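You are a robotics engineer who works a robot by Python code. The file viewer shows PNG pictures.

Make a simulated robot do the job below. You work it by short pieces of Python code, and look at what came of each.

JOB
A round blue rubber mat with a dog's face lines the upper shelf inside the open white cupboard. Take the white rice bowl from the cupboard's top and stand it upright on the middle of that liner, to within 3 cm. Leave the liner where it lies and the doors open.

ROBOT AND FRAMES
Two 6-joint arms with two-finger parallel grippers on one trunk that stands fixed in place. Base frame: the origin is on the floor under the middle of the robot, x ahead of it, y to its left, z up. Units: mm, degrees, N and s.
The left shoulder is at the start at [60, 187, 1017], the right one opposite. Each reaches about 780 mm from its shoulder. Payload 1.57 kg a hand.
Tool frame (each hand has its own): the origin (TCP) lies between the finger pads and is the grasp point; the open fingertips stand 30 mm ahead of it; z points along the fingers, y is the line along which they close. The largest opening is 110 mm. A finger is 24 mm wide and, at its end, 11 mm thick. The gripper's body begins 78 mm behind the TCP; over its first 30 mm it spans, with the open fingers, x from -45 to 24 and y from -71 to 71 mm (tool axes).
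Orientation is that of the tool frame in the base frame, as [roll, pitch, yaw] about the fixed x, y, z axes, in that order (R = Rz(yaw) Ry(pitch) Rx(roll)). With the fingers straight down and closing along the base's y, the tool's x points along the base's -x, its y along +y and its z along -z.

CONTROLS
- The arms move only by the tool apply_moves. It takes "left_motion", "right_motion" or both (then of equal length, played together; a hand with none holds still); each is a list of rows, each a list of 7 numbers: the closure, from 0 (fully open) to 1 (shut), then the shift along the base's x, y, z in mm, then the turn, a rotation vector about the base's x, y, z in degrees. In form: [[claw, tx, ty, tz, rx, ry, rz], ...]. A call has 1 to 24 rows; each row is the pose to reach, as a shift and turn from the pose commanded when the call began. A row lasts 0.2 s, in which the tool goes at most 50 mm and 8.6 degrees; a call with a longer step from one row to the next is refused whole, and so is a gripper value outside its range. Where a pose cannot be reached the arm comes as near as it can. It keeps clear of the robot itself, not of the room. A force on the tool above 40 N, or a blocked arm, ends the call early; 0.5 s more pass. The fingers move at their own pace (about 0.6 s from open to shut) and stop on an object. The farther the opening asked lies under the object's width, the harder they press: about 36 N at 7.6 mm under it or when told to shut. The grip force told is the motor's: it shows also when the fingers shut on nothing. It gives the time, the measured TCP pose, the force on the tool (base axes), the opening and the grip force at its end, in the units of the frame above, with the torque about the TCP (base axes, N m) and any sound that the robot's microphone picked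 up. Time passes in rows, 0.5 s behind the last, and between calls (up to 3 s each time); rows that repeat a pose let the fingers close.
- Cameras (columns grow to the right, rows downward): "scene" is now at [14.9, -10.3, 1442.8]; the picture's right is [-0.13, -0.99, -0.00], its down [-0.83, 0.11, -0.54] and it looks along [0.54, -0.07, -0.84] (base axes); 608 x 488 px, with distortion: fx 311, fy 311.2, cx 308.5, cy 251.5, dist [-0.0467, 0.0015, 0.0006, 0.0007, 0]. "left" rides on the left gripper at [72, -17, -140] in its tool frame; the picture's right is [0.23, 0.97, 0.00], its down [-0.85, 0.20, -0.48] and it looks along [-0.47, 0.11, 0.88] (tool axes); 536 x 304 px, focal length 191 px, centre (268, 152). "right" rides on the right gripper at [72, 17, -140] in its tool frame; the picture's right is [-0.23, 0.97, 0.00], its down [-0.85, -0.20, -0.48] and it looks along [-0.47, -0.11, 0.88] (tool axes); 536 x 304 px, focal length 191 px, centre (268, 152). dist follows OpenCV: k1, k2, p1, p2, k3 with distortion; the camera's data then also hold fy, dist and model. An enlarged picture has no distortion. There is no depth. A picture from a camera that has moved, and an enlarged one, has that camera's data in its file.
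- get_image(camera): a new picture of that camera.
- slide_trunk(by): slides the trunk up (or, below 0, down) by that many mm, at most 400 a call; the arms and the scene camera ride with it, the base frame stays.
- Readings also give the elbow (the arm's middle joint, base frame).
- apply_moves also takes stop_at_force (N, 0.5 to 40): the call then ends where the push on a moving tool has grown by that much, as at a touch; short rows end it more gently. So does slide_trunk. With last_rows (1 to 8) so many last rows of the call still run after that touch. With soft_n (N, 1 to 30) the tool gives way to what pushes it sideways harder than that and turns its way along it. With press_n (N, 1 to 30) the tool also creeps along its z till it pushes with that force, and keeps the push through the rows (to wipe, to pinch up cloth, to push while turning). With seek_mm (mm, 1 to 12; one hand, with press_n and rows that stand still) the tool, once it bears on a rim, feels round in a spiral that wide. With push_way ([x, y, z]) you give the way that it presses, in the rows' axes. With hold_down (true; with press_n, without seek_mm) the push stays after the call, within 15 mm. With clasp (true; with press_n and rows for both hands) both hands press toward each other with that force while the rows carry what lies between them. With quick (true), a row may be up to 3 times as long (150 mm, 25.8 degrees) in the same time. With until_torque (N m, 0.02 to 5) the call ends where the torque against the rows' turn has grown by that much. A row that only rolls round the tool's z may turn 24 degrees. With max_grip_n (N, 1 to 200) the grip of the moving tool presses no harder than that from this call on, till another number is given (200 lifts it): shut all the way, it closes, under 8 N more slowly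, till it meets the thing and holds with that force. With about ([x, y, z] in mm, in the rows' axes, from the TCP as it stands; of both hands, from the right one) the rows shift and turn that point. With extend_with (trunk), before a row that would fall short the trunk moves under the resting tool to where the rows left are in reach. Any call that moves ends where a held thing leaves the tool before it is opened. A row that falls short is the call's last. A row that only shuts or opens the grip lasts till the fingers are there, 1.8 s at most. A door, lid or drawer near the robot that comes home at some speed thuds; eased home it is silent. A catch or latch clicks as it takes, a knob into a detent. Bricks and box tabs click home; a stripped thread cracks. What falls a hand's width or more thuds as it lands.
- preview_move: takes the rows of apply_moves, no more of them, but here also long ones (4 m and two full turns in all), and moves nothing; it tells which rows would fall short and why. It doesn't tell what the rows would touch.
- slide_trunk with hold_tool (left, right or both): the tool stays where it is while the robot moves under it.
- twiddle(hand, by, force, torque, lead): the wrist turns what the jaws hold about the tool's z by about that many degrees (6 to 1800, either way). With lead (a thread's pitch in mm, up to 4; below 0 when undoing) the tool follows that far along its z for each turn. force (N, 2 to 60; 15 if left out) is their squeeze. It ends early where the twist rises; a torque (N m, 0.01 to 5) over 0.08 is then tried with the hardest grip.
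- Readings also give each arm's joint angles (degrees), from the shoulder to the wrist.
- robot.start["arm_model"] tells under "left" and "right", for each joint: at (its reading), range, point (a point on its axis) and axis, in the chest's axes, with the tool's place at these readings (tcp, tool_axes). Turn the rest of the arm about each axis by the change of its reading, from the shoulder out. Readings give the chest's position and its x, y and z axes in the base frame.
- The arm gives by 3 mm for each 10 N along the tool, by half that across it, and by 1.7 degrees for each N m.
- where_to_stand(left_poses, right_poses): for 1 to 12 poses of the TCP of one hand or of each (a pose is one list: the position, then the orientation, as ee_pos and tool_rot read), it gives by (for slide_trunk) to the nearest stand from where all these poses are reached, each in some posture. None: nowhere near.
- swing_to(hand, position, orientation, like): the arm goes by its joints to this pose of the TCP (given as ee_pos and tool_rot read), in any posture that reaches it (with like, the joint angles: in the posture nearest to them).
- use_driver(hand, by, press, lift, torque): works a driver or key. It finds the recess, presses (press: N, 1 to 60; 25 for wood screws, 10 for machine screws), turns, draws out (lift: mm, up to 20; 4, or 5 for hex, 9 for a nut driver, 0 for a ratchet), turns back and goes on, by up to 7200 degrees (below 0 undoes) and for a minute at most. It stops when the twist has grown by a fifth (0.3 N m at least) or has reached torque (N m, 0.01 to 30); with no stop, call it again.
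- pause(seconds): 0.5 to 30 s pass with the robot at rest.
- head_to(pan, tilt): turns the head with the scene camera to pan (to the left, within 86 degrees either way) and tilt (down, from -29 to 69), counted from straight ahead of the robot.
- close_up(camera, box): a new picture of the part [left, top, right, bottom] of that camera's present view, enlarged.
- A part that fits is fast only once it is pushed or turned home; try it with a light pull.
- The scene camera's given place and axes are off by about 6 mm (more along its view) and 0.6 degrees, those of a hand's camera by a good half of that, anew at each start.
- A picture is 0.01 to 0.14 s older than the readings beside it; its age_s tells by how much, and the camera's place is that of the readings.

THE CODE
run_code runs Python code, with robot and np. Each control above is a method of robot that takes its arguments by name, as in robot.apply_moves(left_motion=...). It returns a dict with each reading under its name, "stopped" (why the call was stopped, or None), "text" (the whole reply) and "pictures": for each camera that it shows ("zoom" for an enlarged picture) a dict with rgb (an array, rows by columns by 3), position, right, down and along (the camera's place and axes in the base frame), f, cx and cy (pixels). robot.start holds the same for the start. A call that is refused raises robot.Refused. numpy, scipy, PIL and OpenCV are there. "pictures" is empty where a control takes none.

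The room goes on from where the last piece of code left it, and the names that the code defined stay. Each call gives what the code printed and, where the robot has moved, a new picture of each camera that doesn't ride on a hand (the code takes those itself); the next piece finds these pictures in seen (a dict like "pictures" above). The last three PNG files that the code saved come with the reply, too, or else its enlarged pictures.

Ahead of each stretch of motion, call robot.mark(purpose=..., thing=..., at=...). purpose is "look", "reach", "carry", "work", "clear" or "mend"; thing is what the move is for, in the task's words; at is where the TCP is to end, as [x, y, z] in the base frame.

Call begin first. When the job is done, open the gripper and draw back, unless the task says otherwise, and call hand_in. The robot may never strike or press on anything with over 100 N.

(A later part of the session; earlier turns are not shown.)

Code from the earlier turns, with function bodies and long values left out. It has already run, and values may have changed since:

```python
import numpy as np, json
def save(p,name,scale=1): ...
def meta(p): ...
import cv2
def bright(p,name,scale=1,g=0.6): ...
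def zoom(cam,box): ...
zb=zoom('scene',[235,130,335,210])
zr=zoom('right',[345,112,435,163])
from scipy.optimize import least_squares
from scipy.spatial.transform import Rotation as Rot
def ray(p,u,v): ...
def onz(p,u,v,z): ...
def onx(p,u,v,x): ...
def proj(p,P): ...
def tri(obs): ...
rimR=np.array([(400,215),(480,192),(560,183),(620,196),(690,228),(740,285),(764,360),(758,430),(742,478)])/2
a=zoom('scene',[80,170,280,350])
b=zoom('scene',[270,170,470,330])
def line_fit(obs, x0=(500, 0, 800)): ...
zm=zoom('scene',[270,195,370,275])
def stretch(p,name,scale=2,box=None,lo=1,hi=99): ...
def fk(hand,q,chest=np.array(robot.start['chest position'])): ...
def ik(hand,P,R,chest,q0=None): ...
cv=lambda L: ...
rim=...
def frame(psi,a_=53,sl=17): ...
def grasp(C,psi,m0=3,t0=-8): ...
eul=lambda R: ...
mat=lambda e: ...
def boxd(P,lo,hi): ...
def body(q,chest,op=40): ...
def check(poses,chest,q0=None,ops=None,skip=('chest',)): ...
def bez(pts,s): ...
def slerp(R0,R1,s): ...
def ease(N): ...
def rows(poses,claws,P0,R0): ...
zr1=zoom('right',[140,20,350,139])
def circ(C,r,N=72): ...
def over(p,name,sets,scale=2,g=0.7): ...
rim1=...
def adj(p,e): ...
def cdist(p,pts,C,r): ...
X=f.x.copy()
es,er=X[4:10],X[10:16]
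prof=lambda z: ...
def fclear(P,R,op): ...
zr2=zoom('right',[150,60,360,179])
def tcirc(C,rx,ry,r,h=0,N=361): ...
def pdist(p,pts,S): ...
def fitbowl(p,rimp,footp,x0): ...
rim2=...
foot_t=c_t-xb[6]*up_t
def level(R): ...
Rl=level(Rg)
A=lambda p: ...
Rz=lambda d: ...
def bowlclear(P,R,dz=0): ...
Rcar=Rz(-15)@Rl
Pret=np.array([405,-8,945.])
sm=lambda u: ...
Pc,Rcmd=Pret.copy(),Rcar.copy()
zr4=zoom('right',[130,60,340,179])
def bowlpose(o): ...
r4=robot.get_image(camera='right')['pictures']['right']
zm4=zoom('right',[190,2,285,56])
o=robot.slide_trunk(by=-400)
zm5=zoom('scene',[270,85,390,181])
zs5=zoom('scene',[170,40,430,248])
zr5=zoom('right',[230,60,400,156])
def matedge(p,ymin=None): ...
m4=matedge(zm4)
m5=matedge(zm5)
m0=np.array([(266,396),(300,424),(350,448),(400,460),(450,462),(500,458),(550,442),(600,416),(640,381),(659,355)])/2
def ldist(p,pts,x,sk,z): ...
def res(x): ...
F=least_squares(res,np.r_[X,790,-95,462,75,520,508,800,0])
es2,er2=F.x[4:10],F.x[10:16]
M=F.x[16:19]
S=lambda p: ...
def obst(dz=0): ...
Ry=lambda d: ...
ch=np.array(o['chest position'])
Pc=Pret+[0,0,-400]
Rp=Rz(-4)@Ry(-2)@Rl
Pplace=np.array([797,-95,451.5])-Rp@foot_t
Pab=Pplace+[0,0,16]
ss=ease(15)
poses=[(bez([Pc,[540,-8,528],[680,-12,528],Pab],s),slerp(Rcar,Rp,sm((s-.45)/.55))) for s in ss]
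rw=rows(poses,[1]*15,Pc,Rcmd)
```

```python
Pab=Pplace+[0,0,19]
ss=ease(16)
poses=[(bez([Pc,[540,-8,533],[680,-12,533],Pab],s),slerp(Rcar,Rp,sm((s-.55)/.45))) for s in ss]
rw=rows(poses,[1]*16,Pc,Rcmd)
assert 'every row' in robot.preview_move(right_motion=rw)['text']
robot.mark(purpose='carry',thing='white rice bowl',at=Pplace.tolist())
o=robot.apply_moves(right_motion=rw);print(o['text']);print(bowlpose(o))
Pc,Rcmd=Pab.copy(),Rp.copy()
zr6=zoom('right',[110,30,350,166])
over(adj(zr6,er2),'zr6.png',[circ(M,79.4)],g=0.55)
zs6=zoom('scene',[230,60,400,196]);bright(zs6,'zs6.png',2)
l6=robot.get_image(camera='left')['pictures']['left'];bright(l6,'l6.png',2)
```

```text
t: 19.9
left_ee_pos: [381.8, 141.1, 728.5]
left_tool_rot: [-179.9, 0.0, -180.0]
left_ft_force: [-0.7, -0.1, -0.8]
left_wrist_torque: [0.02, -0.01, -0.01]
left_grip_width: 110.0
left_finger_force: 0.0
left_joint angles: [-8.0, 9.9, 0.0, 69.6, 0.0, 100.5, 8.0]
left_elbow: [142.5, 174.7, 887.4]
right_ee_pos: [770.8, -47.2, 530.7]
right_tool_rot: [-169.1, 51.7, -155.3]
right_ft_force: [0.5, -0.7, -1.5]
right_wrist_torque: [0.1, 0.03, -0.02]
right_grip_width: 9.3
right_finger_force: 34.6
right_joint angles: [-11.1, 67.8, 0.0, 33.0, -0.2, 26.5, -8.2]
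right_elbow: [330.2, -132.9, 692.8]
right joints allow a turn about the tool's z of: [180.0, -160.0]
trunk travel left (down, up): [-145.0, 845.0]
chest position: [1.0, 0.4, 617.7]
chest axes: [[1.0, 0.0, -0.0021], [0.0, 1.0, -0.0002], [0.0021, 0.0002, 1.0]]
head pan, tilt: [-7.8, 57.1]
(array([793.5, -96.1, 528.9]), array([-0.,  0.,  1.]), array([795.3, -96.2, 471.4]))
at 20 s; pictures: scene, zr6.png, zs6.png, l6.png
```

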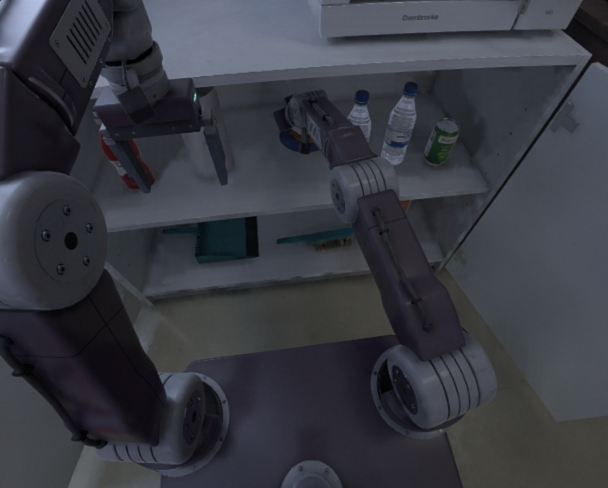

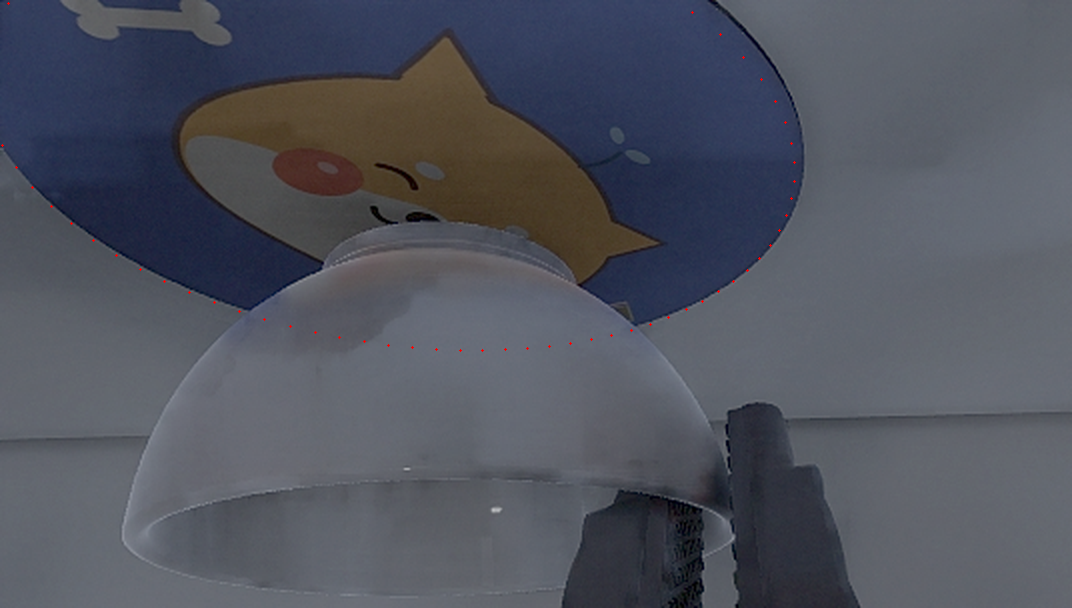

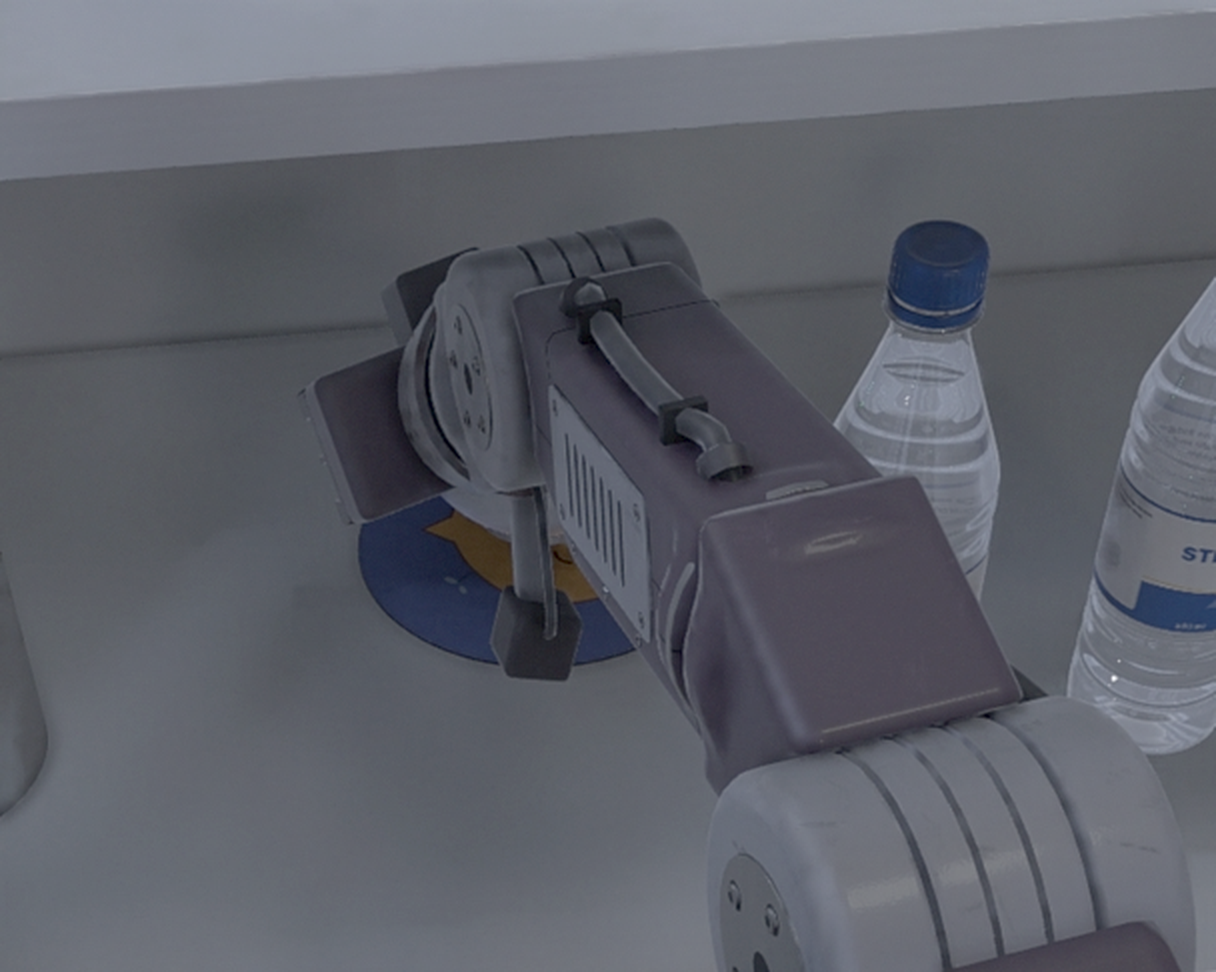

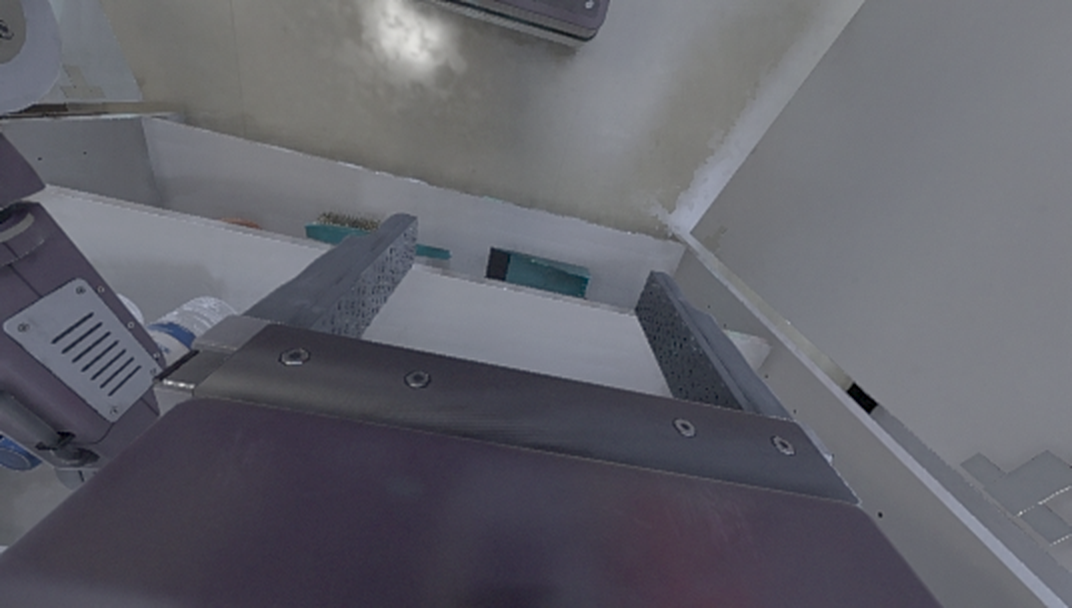

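```python
robot.mark(purpose='carry',thing='white rice bowl',at=(Pplace+[2,2,0]).tolist())
rw=[[1,min(2,d/5),min(2,d/5),-d,0,0,0] for d in (5,10,13,15.5,17.5,19,20.5,22,23.5,25,26.5,28)]
print(robot.preview_move(right_motion=rw)['text'])
o=robot.apply_moves(right_motion=rw,stop_at_force=3);print(o['text']);print(o['stopped'],bowlpose(o))
zr7=zoom('right',[90,40,350,187])
over(adj(zr7,er2),'zr7.png',[circ(M,79.4),circ(bowlpose(o)[2],26)],g=0.55)
```

```text
every row is in reach
t: 22.2
left_ee_pos: [381.8, 141.1, 728.3]
left_tool_rot: [-179.9, 0.0, -180.0]
left_ft_force: [0.7, 0.5, -0.3]
left_wrist_torque: [-0.03, 0.0, 0.01]
left_grip_width: 110.0
left_finger_force: 0.0
left_joint angles: [-8.0, 9.9, 0.0, 69.6, 0.0, 100.5, 8.0]
left_elbow: [142.5, 174.7, 887.4]
right_ee_pos: [772.0, -45.6, 512.8]
right_tool_rot: [-168.9, 51.8, -155.0]
right_ft_force: [0.1, 0.8, -0.3]
right_wrist_torque: [0.08, 0.01, 0.06]
right_grip_width: 9.3
right_finger_force: 34.6
right_joint angles: [-11.3, 69.8, 0.0, 33.2, -0.4, 24.3, -8.0]
right_elbow: [332.7, -132.0, 687.6]
right joints allow a turn about the tool's z of: [180.0, -160.0]
trunk travel left (down, up): [-145.0, 845.0]
chest position: [0.9, 0.4, 617.6]
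chest axes: [[1.0, 0.0, -0.002], [0.0, 1.0, -0.0002], [0.002, 0.0002, 1.0]]
head pan, tilt: [-7.8, 57.1]
stopped in row 9 (right hand): the force on the tool changed by as much as was asked; the commanded pose now lies on the row's line, as far along as the tool got
stopped in row 9 (right hand): the force on the tool changed by as much as was asked; the commanded pose now lies on the row's line, as far along as the tool got (array([794.8, -94.4, 511.2]), array([-0.,  0.,  1.]), array([796.8, -94.6, 453.6]))
at 22 s; pictures: scene, zr7.png
```

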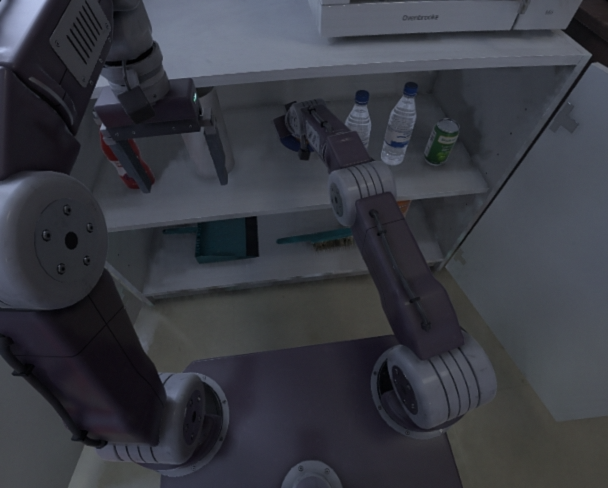

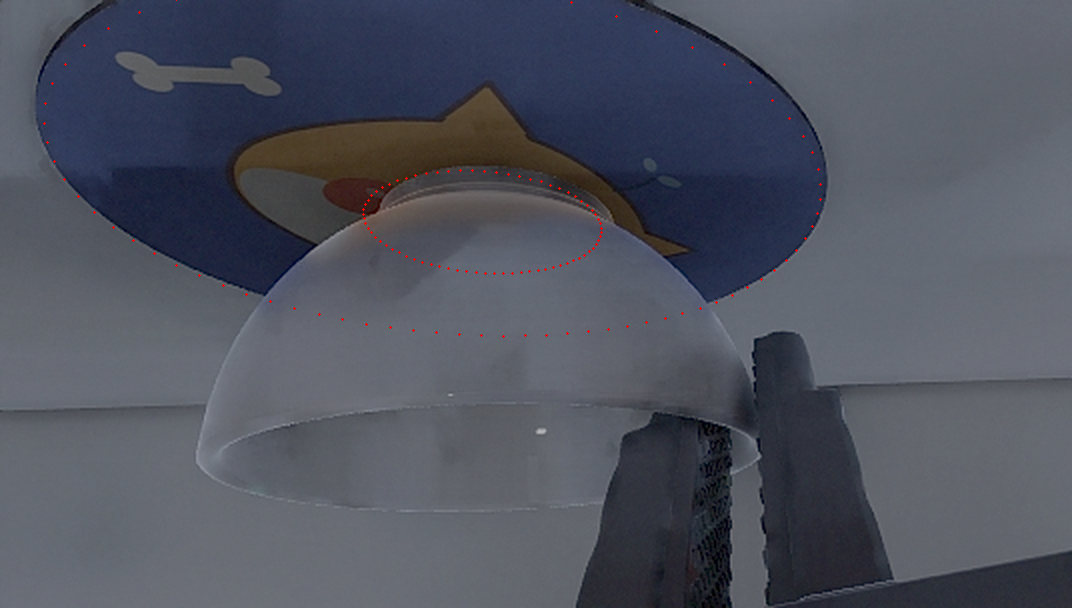

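```python
Pout=np.array([455,-12,548.])
robot.mark(purpose='clear',thing='white rice bowl',at=Pout.tolist())
o=robot.apply_moves(right_motion=[[0.88,0,0,0,0,0,0],[0.68,0,0,0,0,0,0]]);print(o['text'])
zr8=zoom('right',[90,40,350,187])
over(adj(zr8,er),'zr8.png',[circ([797,-94.6,510.5],54.3)],g=0.55)
Pc=np.array(o['right_ee_pos']); Cb=np.array([797,-94.6,512.])
prof=lambda z:np.interp(z,np.array([832,840,848,856,864,872,877.5])-877.5+512,np.array([33.8,40.5,44.9,48.6,52,54.5,55.6])*1.015)
Rout=Rz(-16)@Ry(-3)@Rl
way=[(-2,0,8),(-6,0,19),(-14,1,29),(-28,3,35),(-50,7,37),(-79,13,37),(-112,20,36),(-148,26,35),(-185,30,35),(-221,32,35),(-254,33,35),(-282,34,35),(-304,34,35),(-317,34,35)]
poses=[(Pc+np.array(w,float),slerp(Rp,Rout,sm((-w[0]-5)/130))) for w in way]
q=check(poses,np.array(o['chest position']),o['right_joint angles'],ops=[35]*len(way))
print([fclear(P,R,35) for P,R in poses[:6]])
rw=rows(poses,[0.68]*len(way),Pc,Rp)
print(robot.preview_move(right_motion=rw)['text'])
```

```text
t: 22.9
left_ee_pos: [381.7, 141.1, 728.4]
left_tool_rot: [-179.9, 0.0, -180.0]
left_ft_force: [0.6, 0.0, -0.5]
left_mean force: [0.06, -0.1, 0.11]
left_wrist_torque: [0.03, -0.01, 0.01]
left_grip_width: 110.0
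left_finger_force: 0.0
left_joint angles: [-8.0, 9.9, 0.0, 69.6, 0.0, 100.5, 8.0]
left_elbow: [142.5, 174.7, 887.4]
right_ee_pos: [774.2, -46.1, 512.0]
right_tool_rot: [-169.1, 51.7, -155.3]
right_ft_force: [-0.1, -0.2, -0.2]
right_mean force: [-0.01, 0.17, -0.13]
right_wrist_torque: [-0.04, 0.01, 0.01]
right_grip_width: 35.4
right_finger_force: 0.0
right_joint angles: [-11.2, 70.8, 0.0, 30.9, -0.3, 25.7, -8.1]
right_elbow: [335.6, -132.8, 679.5]
right joints allow a turn about the tool's z of: [180.0, -160.0]
trunk travel left (down, up): [-145.0, 845.0]
chest position: [0.8, 0.4, 617.7]
chest axes: [[1.0, 0.0, -0.0018], [0.0, 1.0, -0.0002], [0.0018, 0.0002, 1.0]]
head pan, tilt: [-7.8, 57.1]
0 [772.2 -46.1 520. ] q [-11.  70.  31.  -0.  26.  -8.] e0 W [583. -83. 668.] {'top': 57, 'shelf': 35, 'bottle': 37}
1 [768.2 -46.1 531. ] q [-11.  67.  34.  -0.  26.  -8.] e0 W [579. -83. 679.] {'top': 45, 'shelf': 46, 'bottle': 37}
2 [760.2 -45.1 541. ] q [-12.  63.  41.  -1.  23.  -7.] e0 W [571. -82. 689.] {'top': 34, 'shelf': 56, 'bottle': 38}
3 [746.2 -43.1 547. ] q [-12.  58.  51.  -6.  19.  -2.] e0 W [556. -77. 694.] {'top': 27, 'shelf': 62, 'bottle': 42}
4 [724.2 -39.1 549. ] q [-14.  52.  62. -23.  14.  17.] e0 W [532. -65. 696.] {'top': 26, 'shelf': 64, 'bottle': 50}
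5 [695.2 -33.1 549. ] q [-18.  46.  74. -56.  13.  55.] e0 W [501. -46. 695.] {'top': 37, 'shelf': 65, 'bottle': 64, 'jar': 80}
6 [662.2 -26.1 548. ] q [-22.  41.  84. -80.  18.  84.] e0 W [467. -26. 693.] {'top': 55, 'shelf': 64, 'bottle': 78, 'jar': 74, 'Lfing': 74}
7 [626.2 -20.1 547. ] q [-25.  36.  94. -93.  20. 100.] e0 W [431. -16. 691.] {'top': 77, 'shelf': 63, 'jar': 86, 'Lbody': 86, 'Lfing': 52}
8 [589.2 -16.1 547. ] q [ -28.   31.  104. -102.   23.  112.] e0 W [394. -12. 691.] {'shelf': 63, 'Lbody': 81, 'Lfing': 40}
9 [553.2 -14.1 547. ] q [ -31.   26.  113. -107.   26.  120.] e0 W [358. -10. 691.] {'shelf': 63, 'Lbody': 78, 'Lfing': 39}
10 [520.2 -13.1 547. ] q [ -34.   22.  120. -109.   29.  125.] e0 W [325.  -9. 691.] {'shelf': 63, 'Lbody': 77, 'Lfing': 44}
11 [492.2 -12.1 547. ] q [ -37.   19.  126. -109.   32.  129.] e0 W [297.  -8. 691.] {'shelf': 63, 'Lbody': 79, 'Lfing': 52}
12 [470.2 -12.1 547. ] q [ -40.   17.  130. -109.   34.  131.] e0 W [275.  -8. 691.] {'shelf': 69, 'Lbody': 84, 'Lfing': 50}
13 [457.2 -12.1 547. ] q [ -41.   15.  132. -108.   35.  132.] e0 W [262.  -8. 691.] {'shelf': 75, 'Lbody': 88, 'Lfing': 50}
[[11.6, 13.9], [16.9, 14.0], [None, 15.7], [None, None], [None, None], [None, None]]
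every row is in reach
at 23 s; pictures: scene, zr8.png
```

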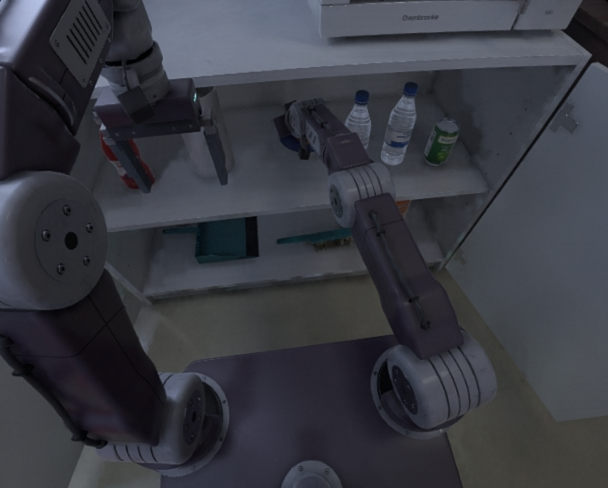

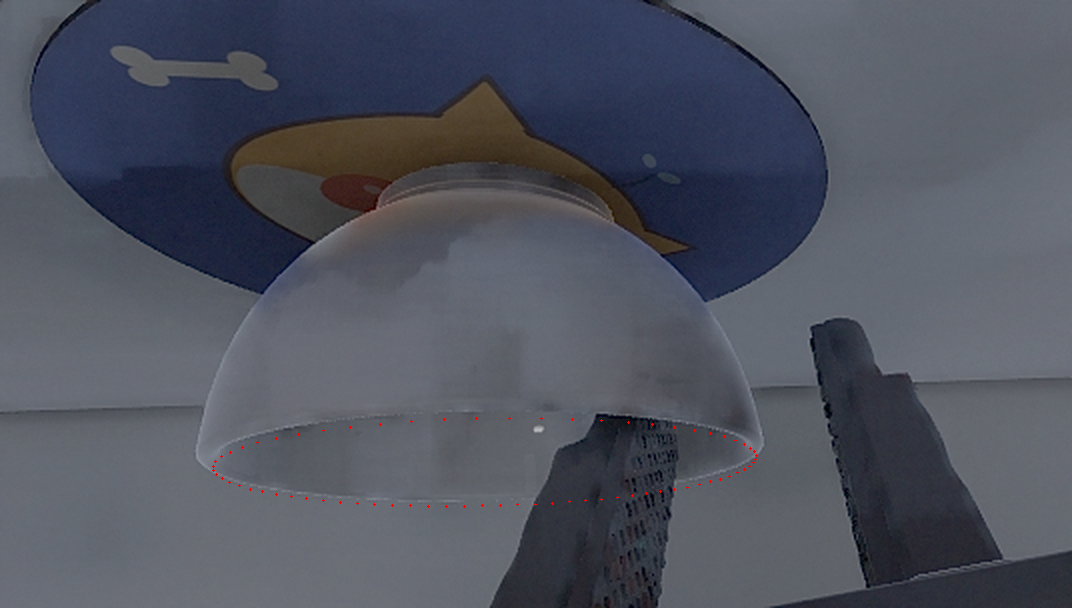

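```python
cl=[0.68]*7+[0.6,0.48,0.36,0.24,0.12,0.04,0.0]
rw=rows(poses,cl,Pc,Rp)
robot.mark(purpose='clear',thing='white rice bowl',at=poses[-1][0].tolist())
o=robot.apply_moves(right_motion=rw);print(o['text'],o['stopped'])
zm9=zoom('scene',[270,85,390,181]);bright(zm9,'zm9.png',2)
over(adj(zm9,es2),'zm9o.png',[circ(M,79.4),circ(M+[0,0,57],57)],g=0.6)
r9=robot.get_image(camera='right')['pictures']['right'];bright(r9,'r9.png',2)
```

```text
t: 26.2
left_ee_pos: [381.4, 141.2, 728.5]
left_tool_rot: [-179.9, 0.0, -180.0]
left_ft_force: [-0.4, -0.5, 0.4]
left_wrist_torque: [0.0, 0.03, -0.02]
left_grip_width: 110.0
left_finger_force: 0.1
left_joint angles: [-8.0, 10.1, 0.0, 69.5, 0.0, 100.5, 8.0]
left_elbow: [141.2, 175.7, 892.4]
right_ee_pos: [456.4, -11.2, 547.0]
right_tool_rot: [-168.3, 52.8, -166.5]
right_ft_force: [0.7, 0.2, 0.8]
right_wrist_torque: [0.0, -0.02, 0.0]
right_grip_width: 109.9
right_finger_force: 0.0
right_joint angles: [-41.9, 14.8, 0.0, 132.7, -108.3, 35.4, 132.2]
right_elbow: [138.5, -117.4, 884.3]
right joints allow a turn about the tool's z of: [40.0, -300.0]
trunk travel left (down, up): [-145.0, 845.0]
chest position: [0.5, -0.9, 617.9]
chest axes: [[1.0, 0.0, -0.0007], [0.0, 1.0, -0.0004], [0.0007, 0.0004, 1.0]]
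head pan, tilt: [-7.8, 57.1] None
at 26 s; pictures: scene, zm9.png, zm9o.png, r9.png
```

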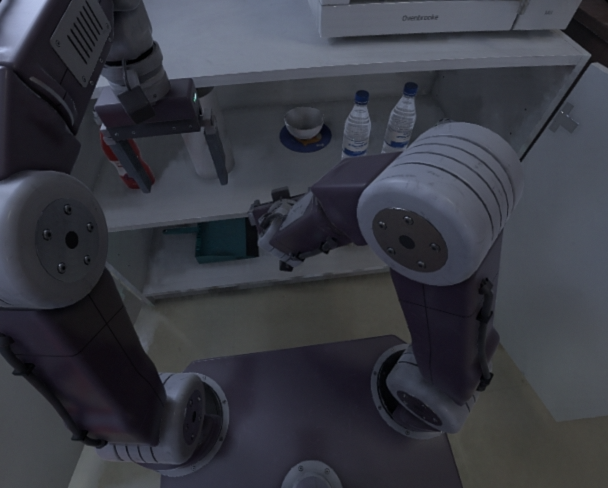

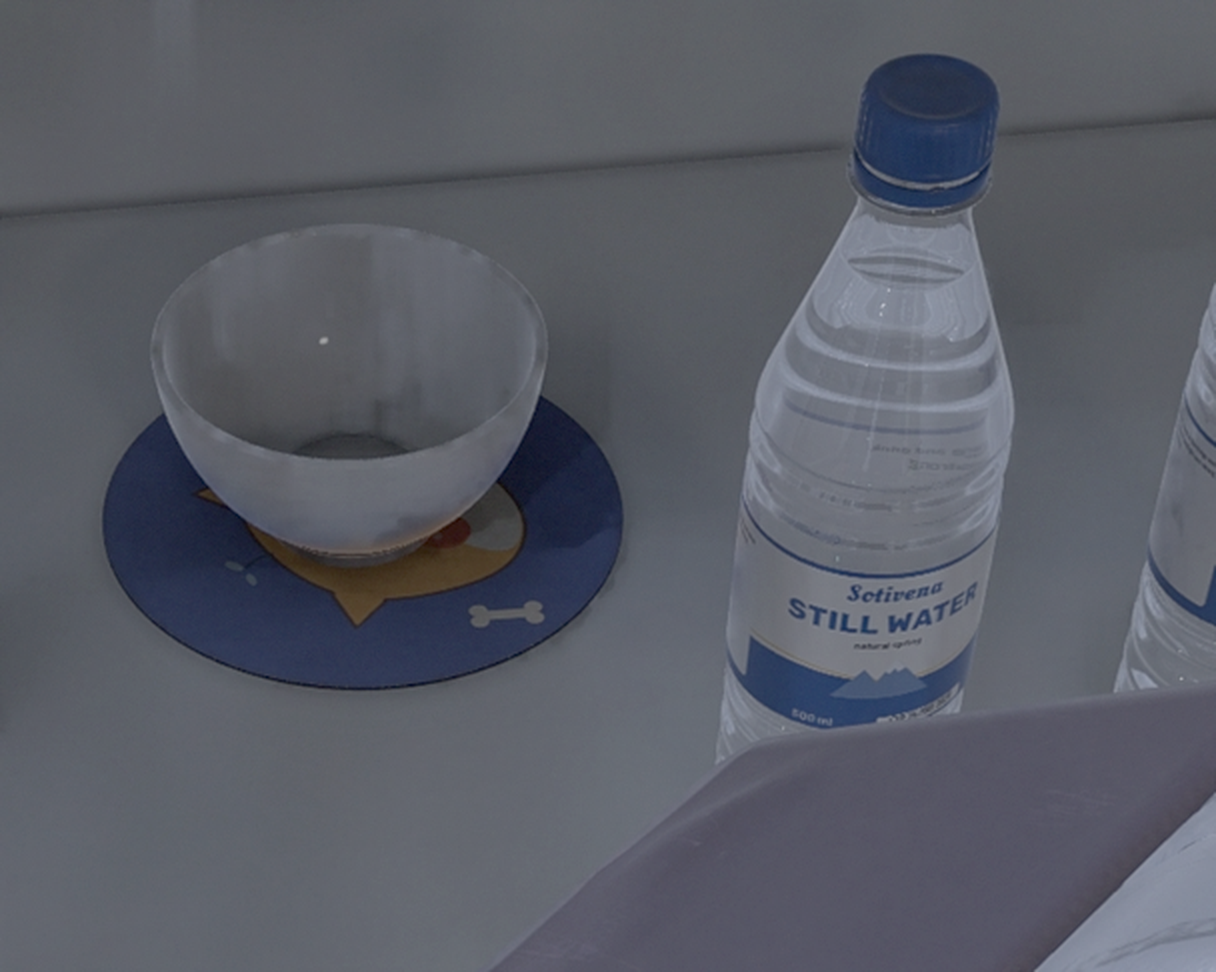

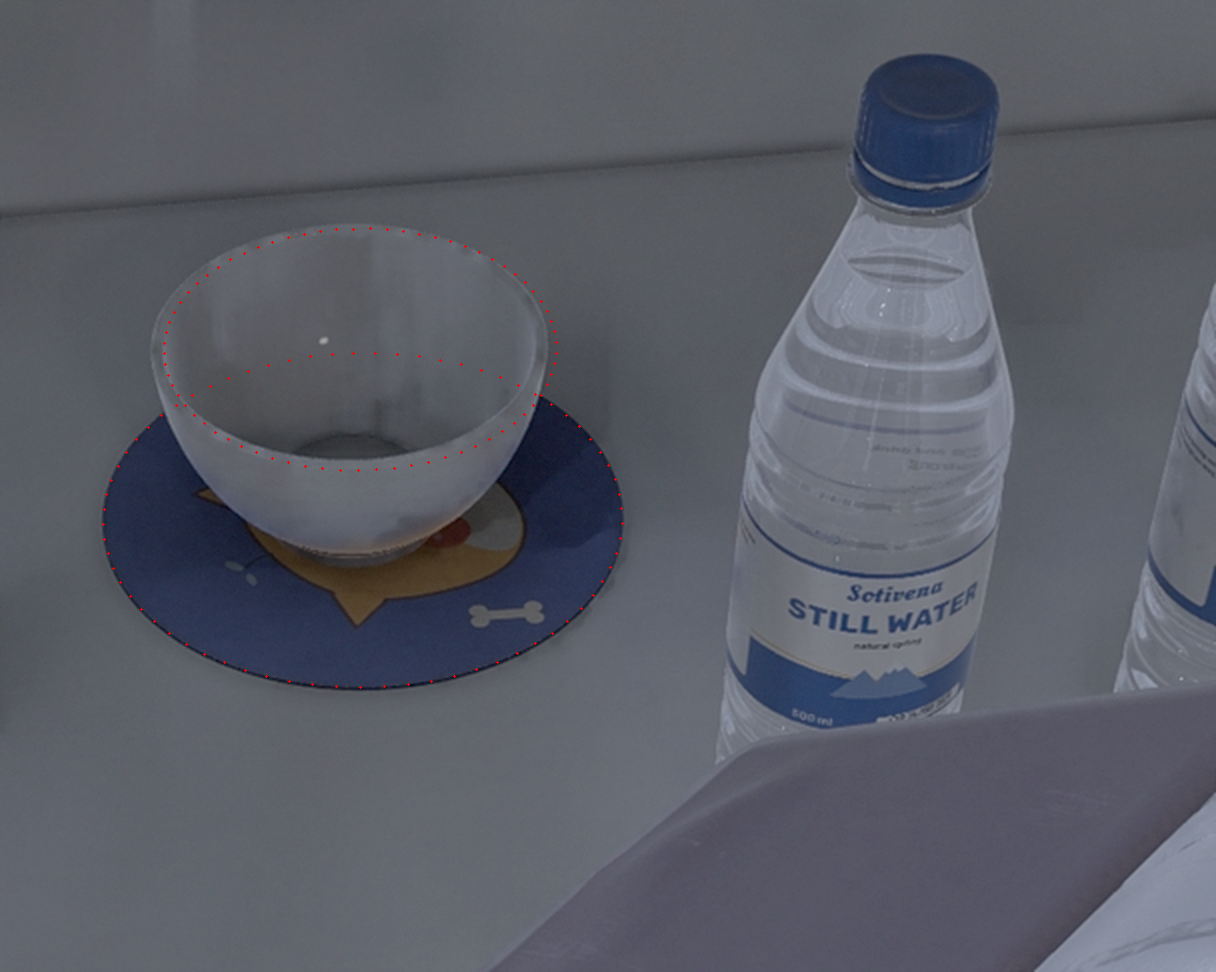

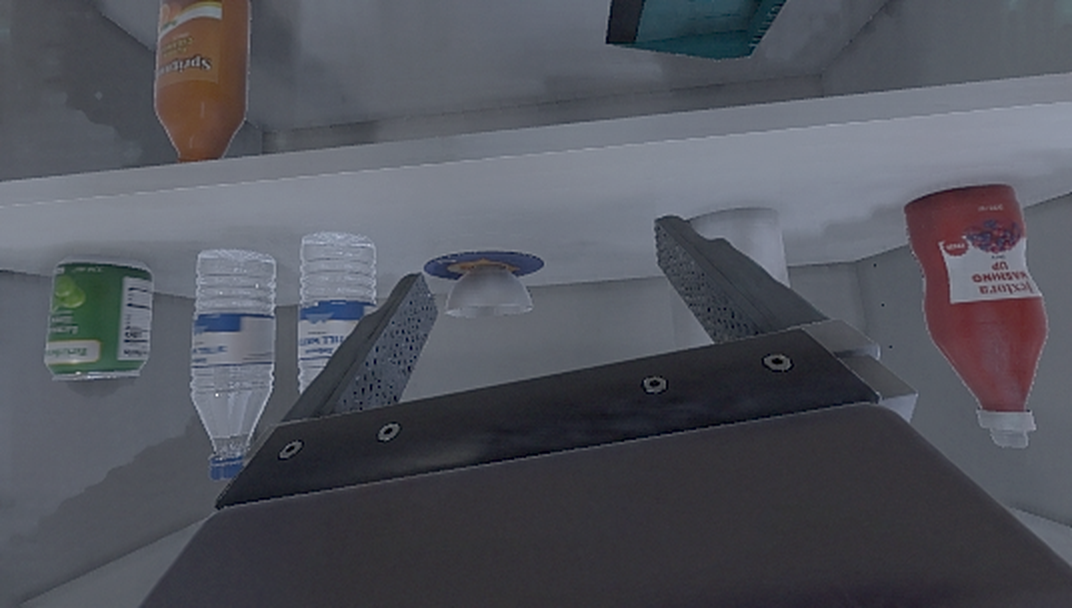

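Request:
hand_in()

```text
Handed in.
```

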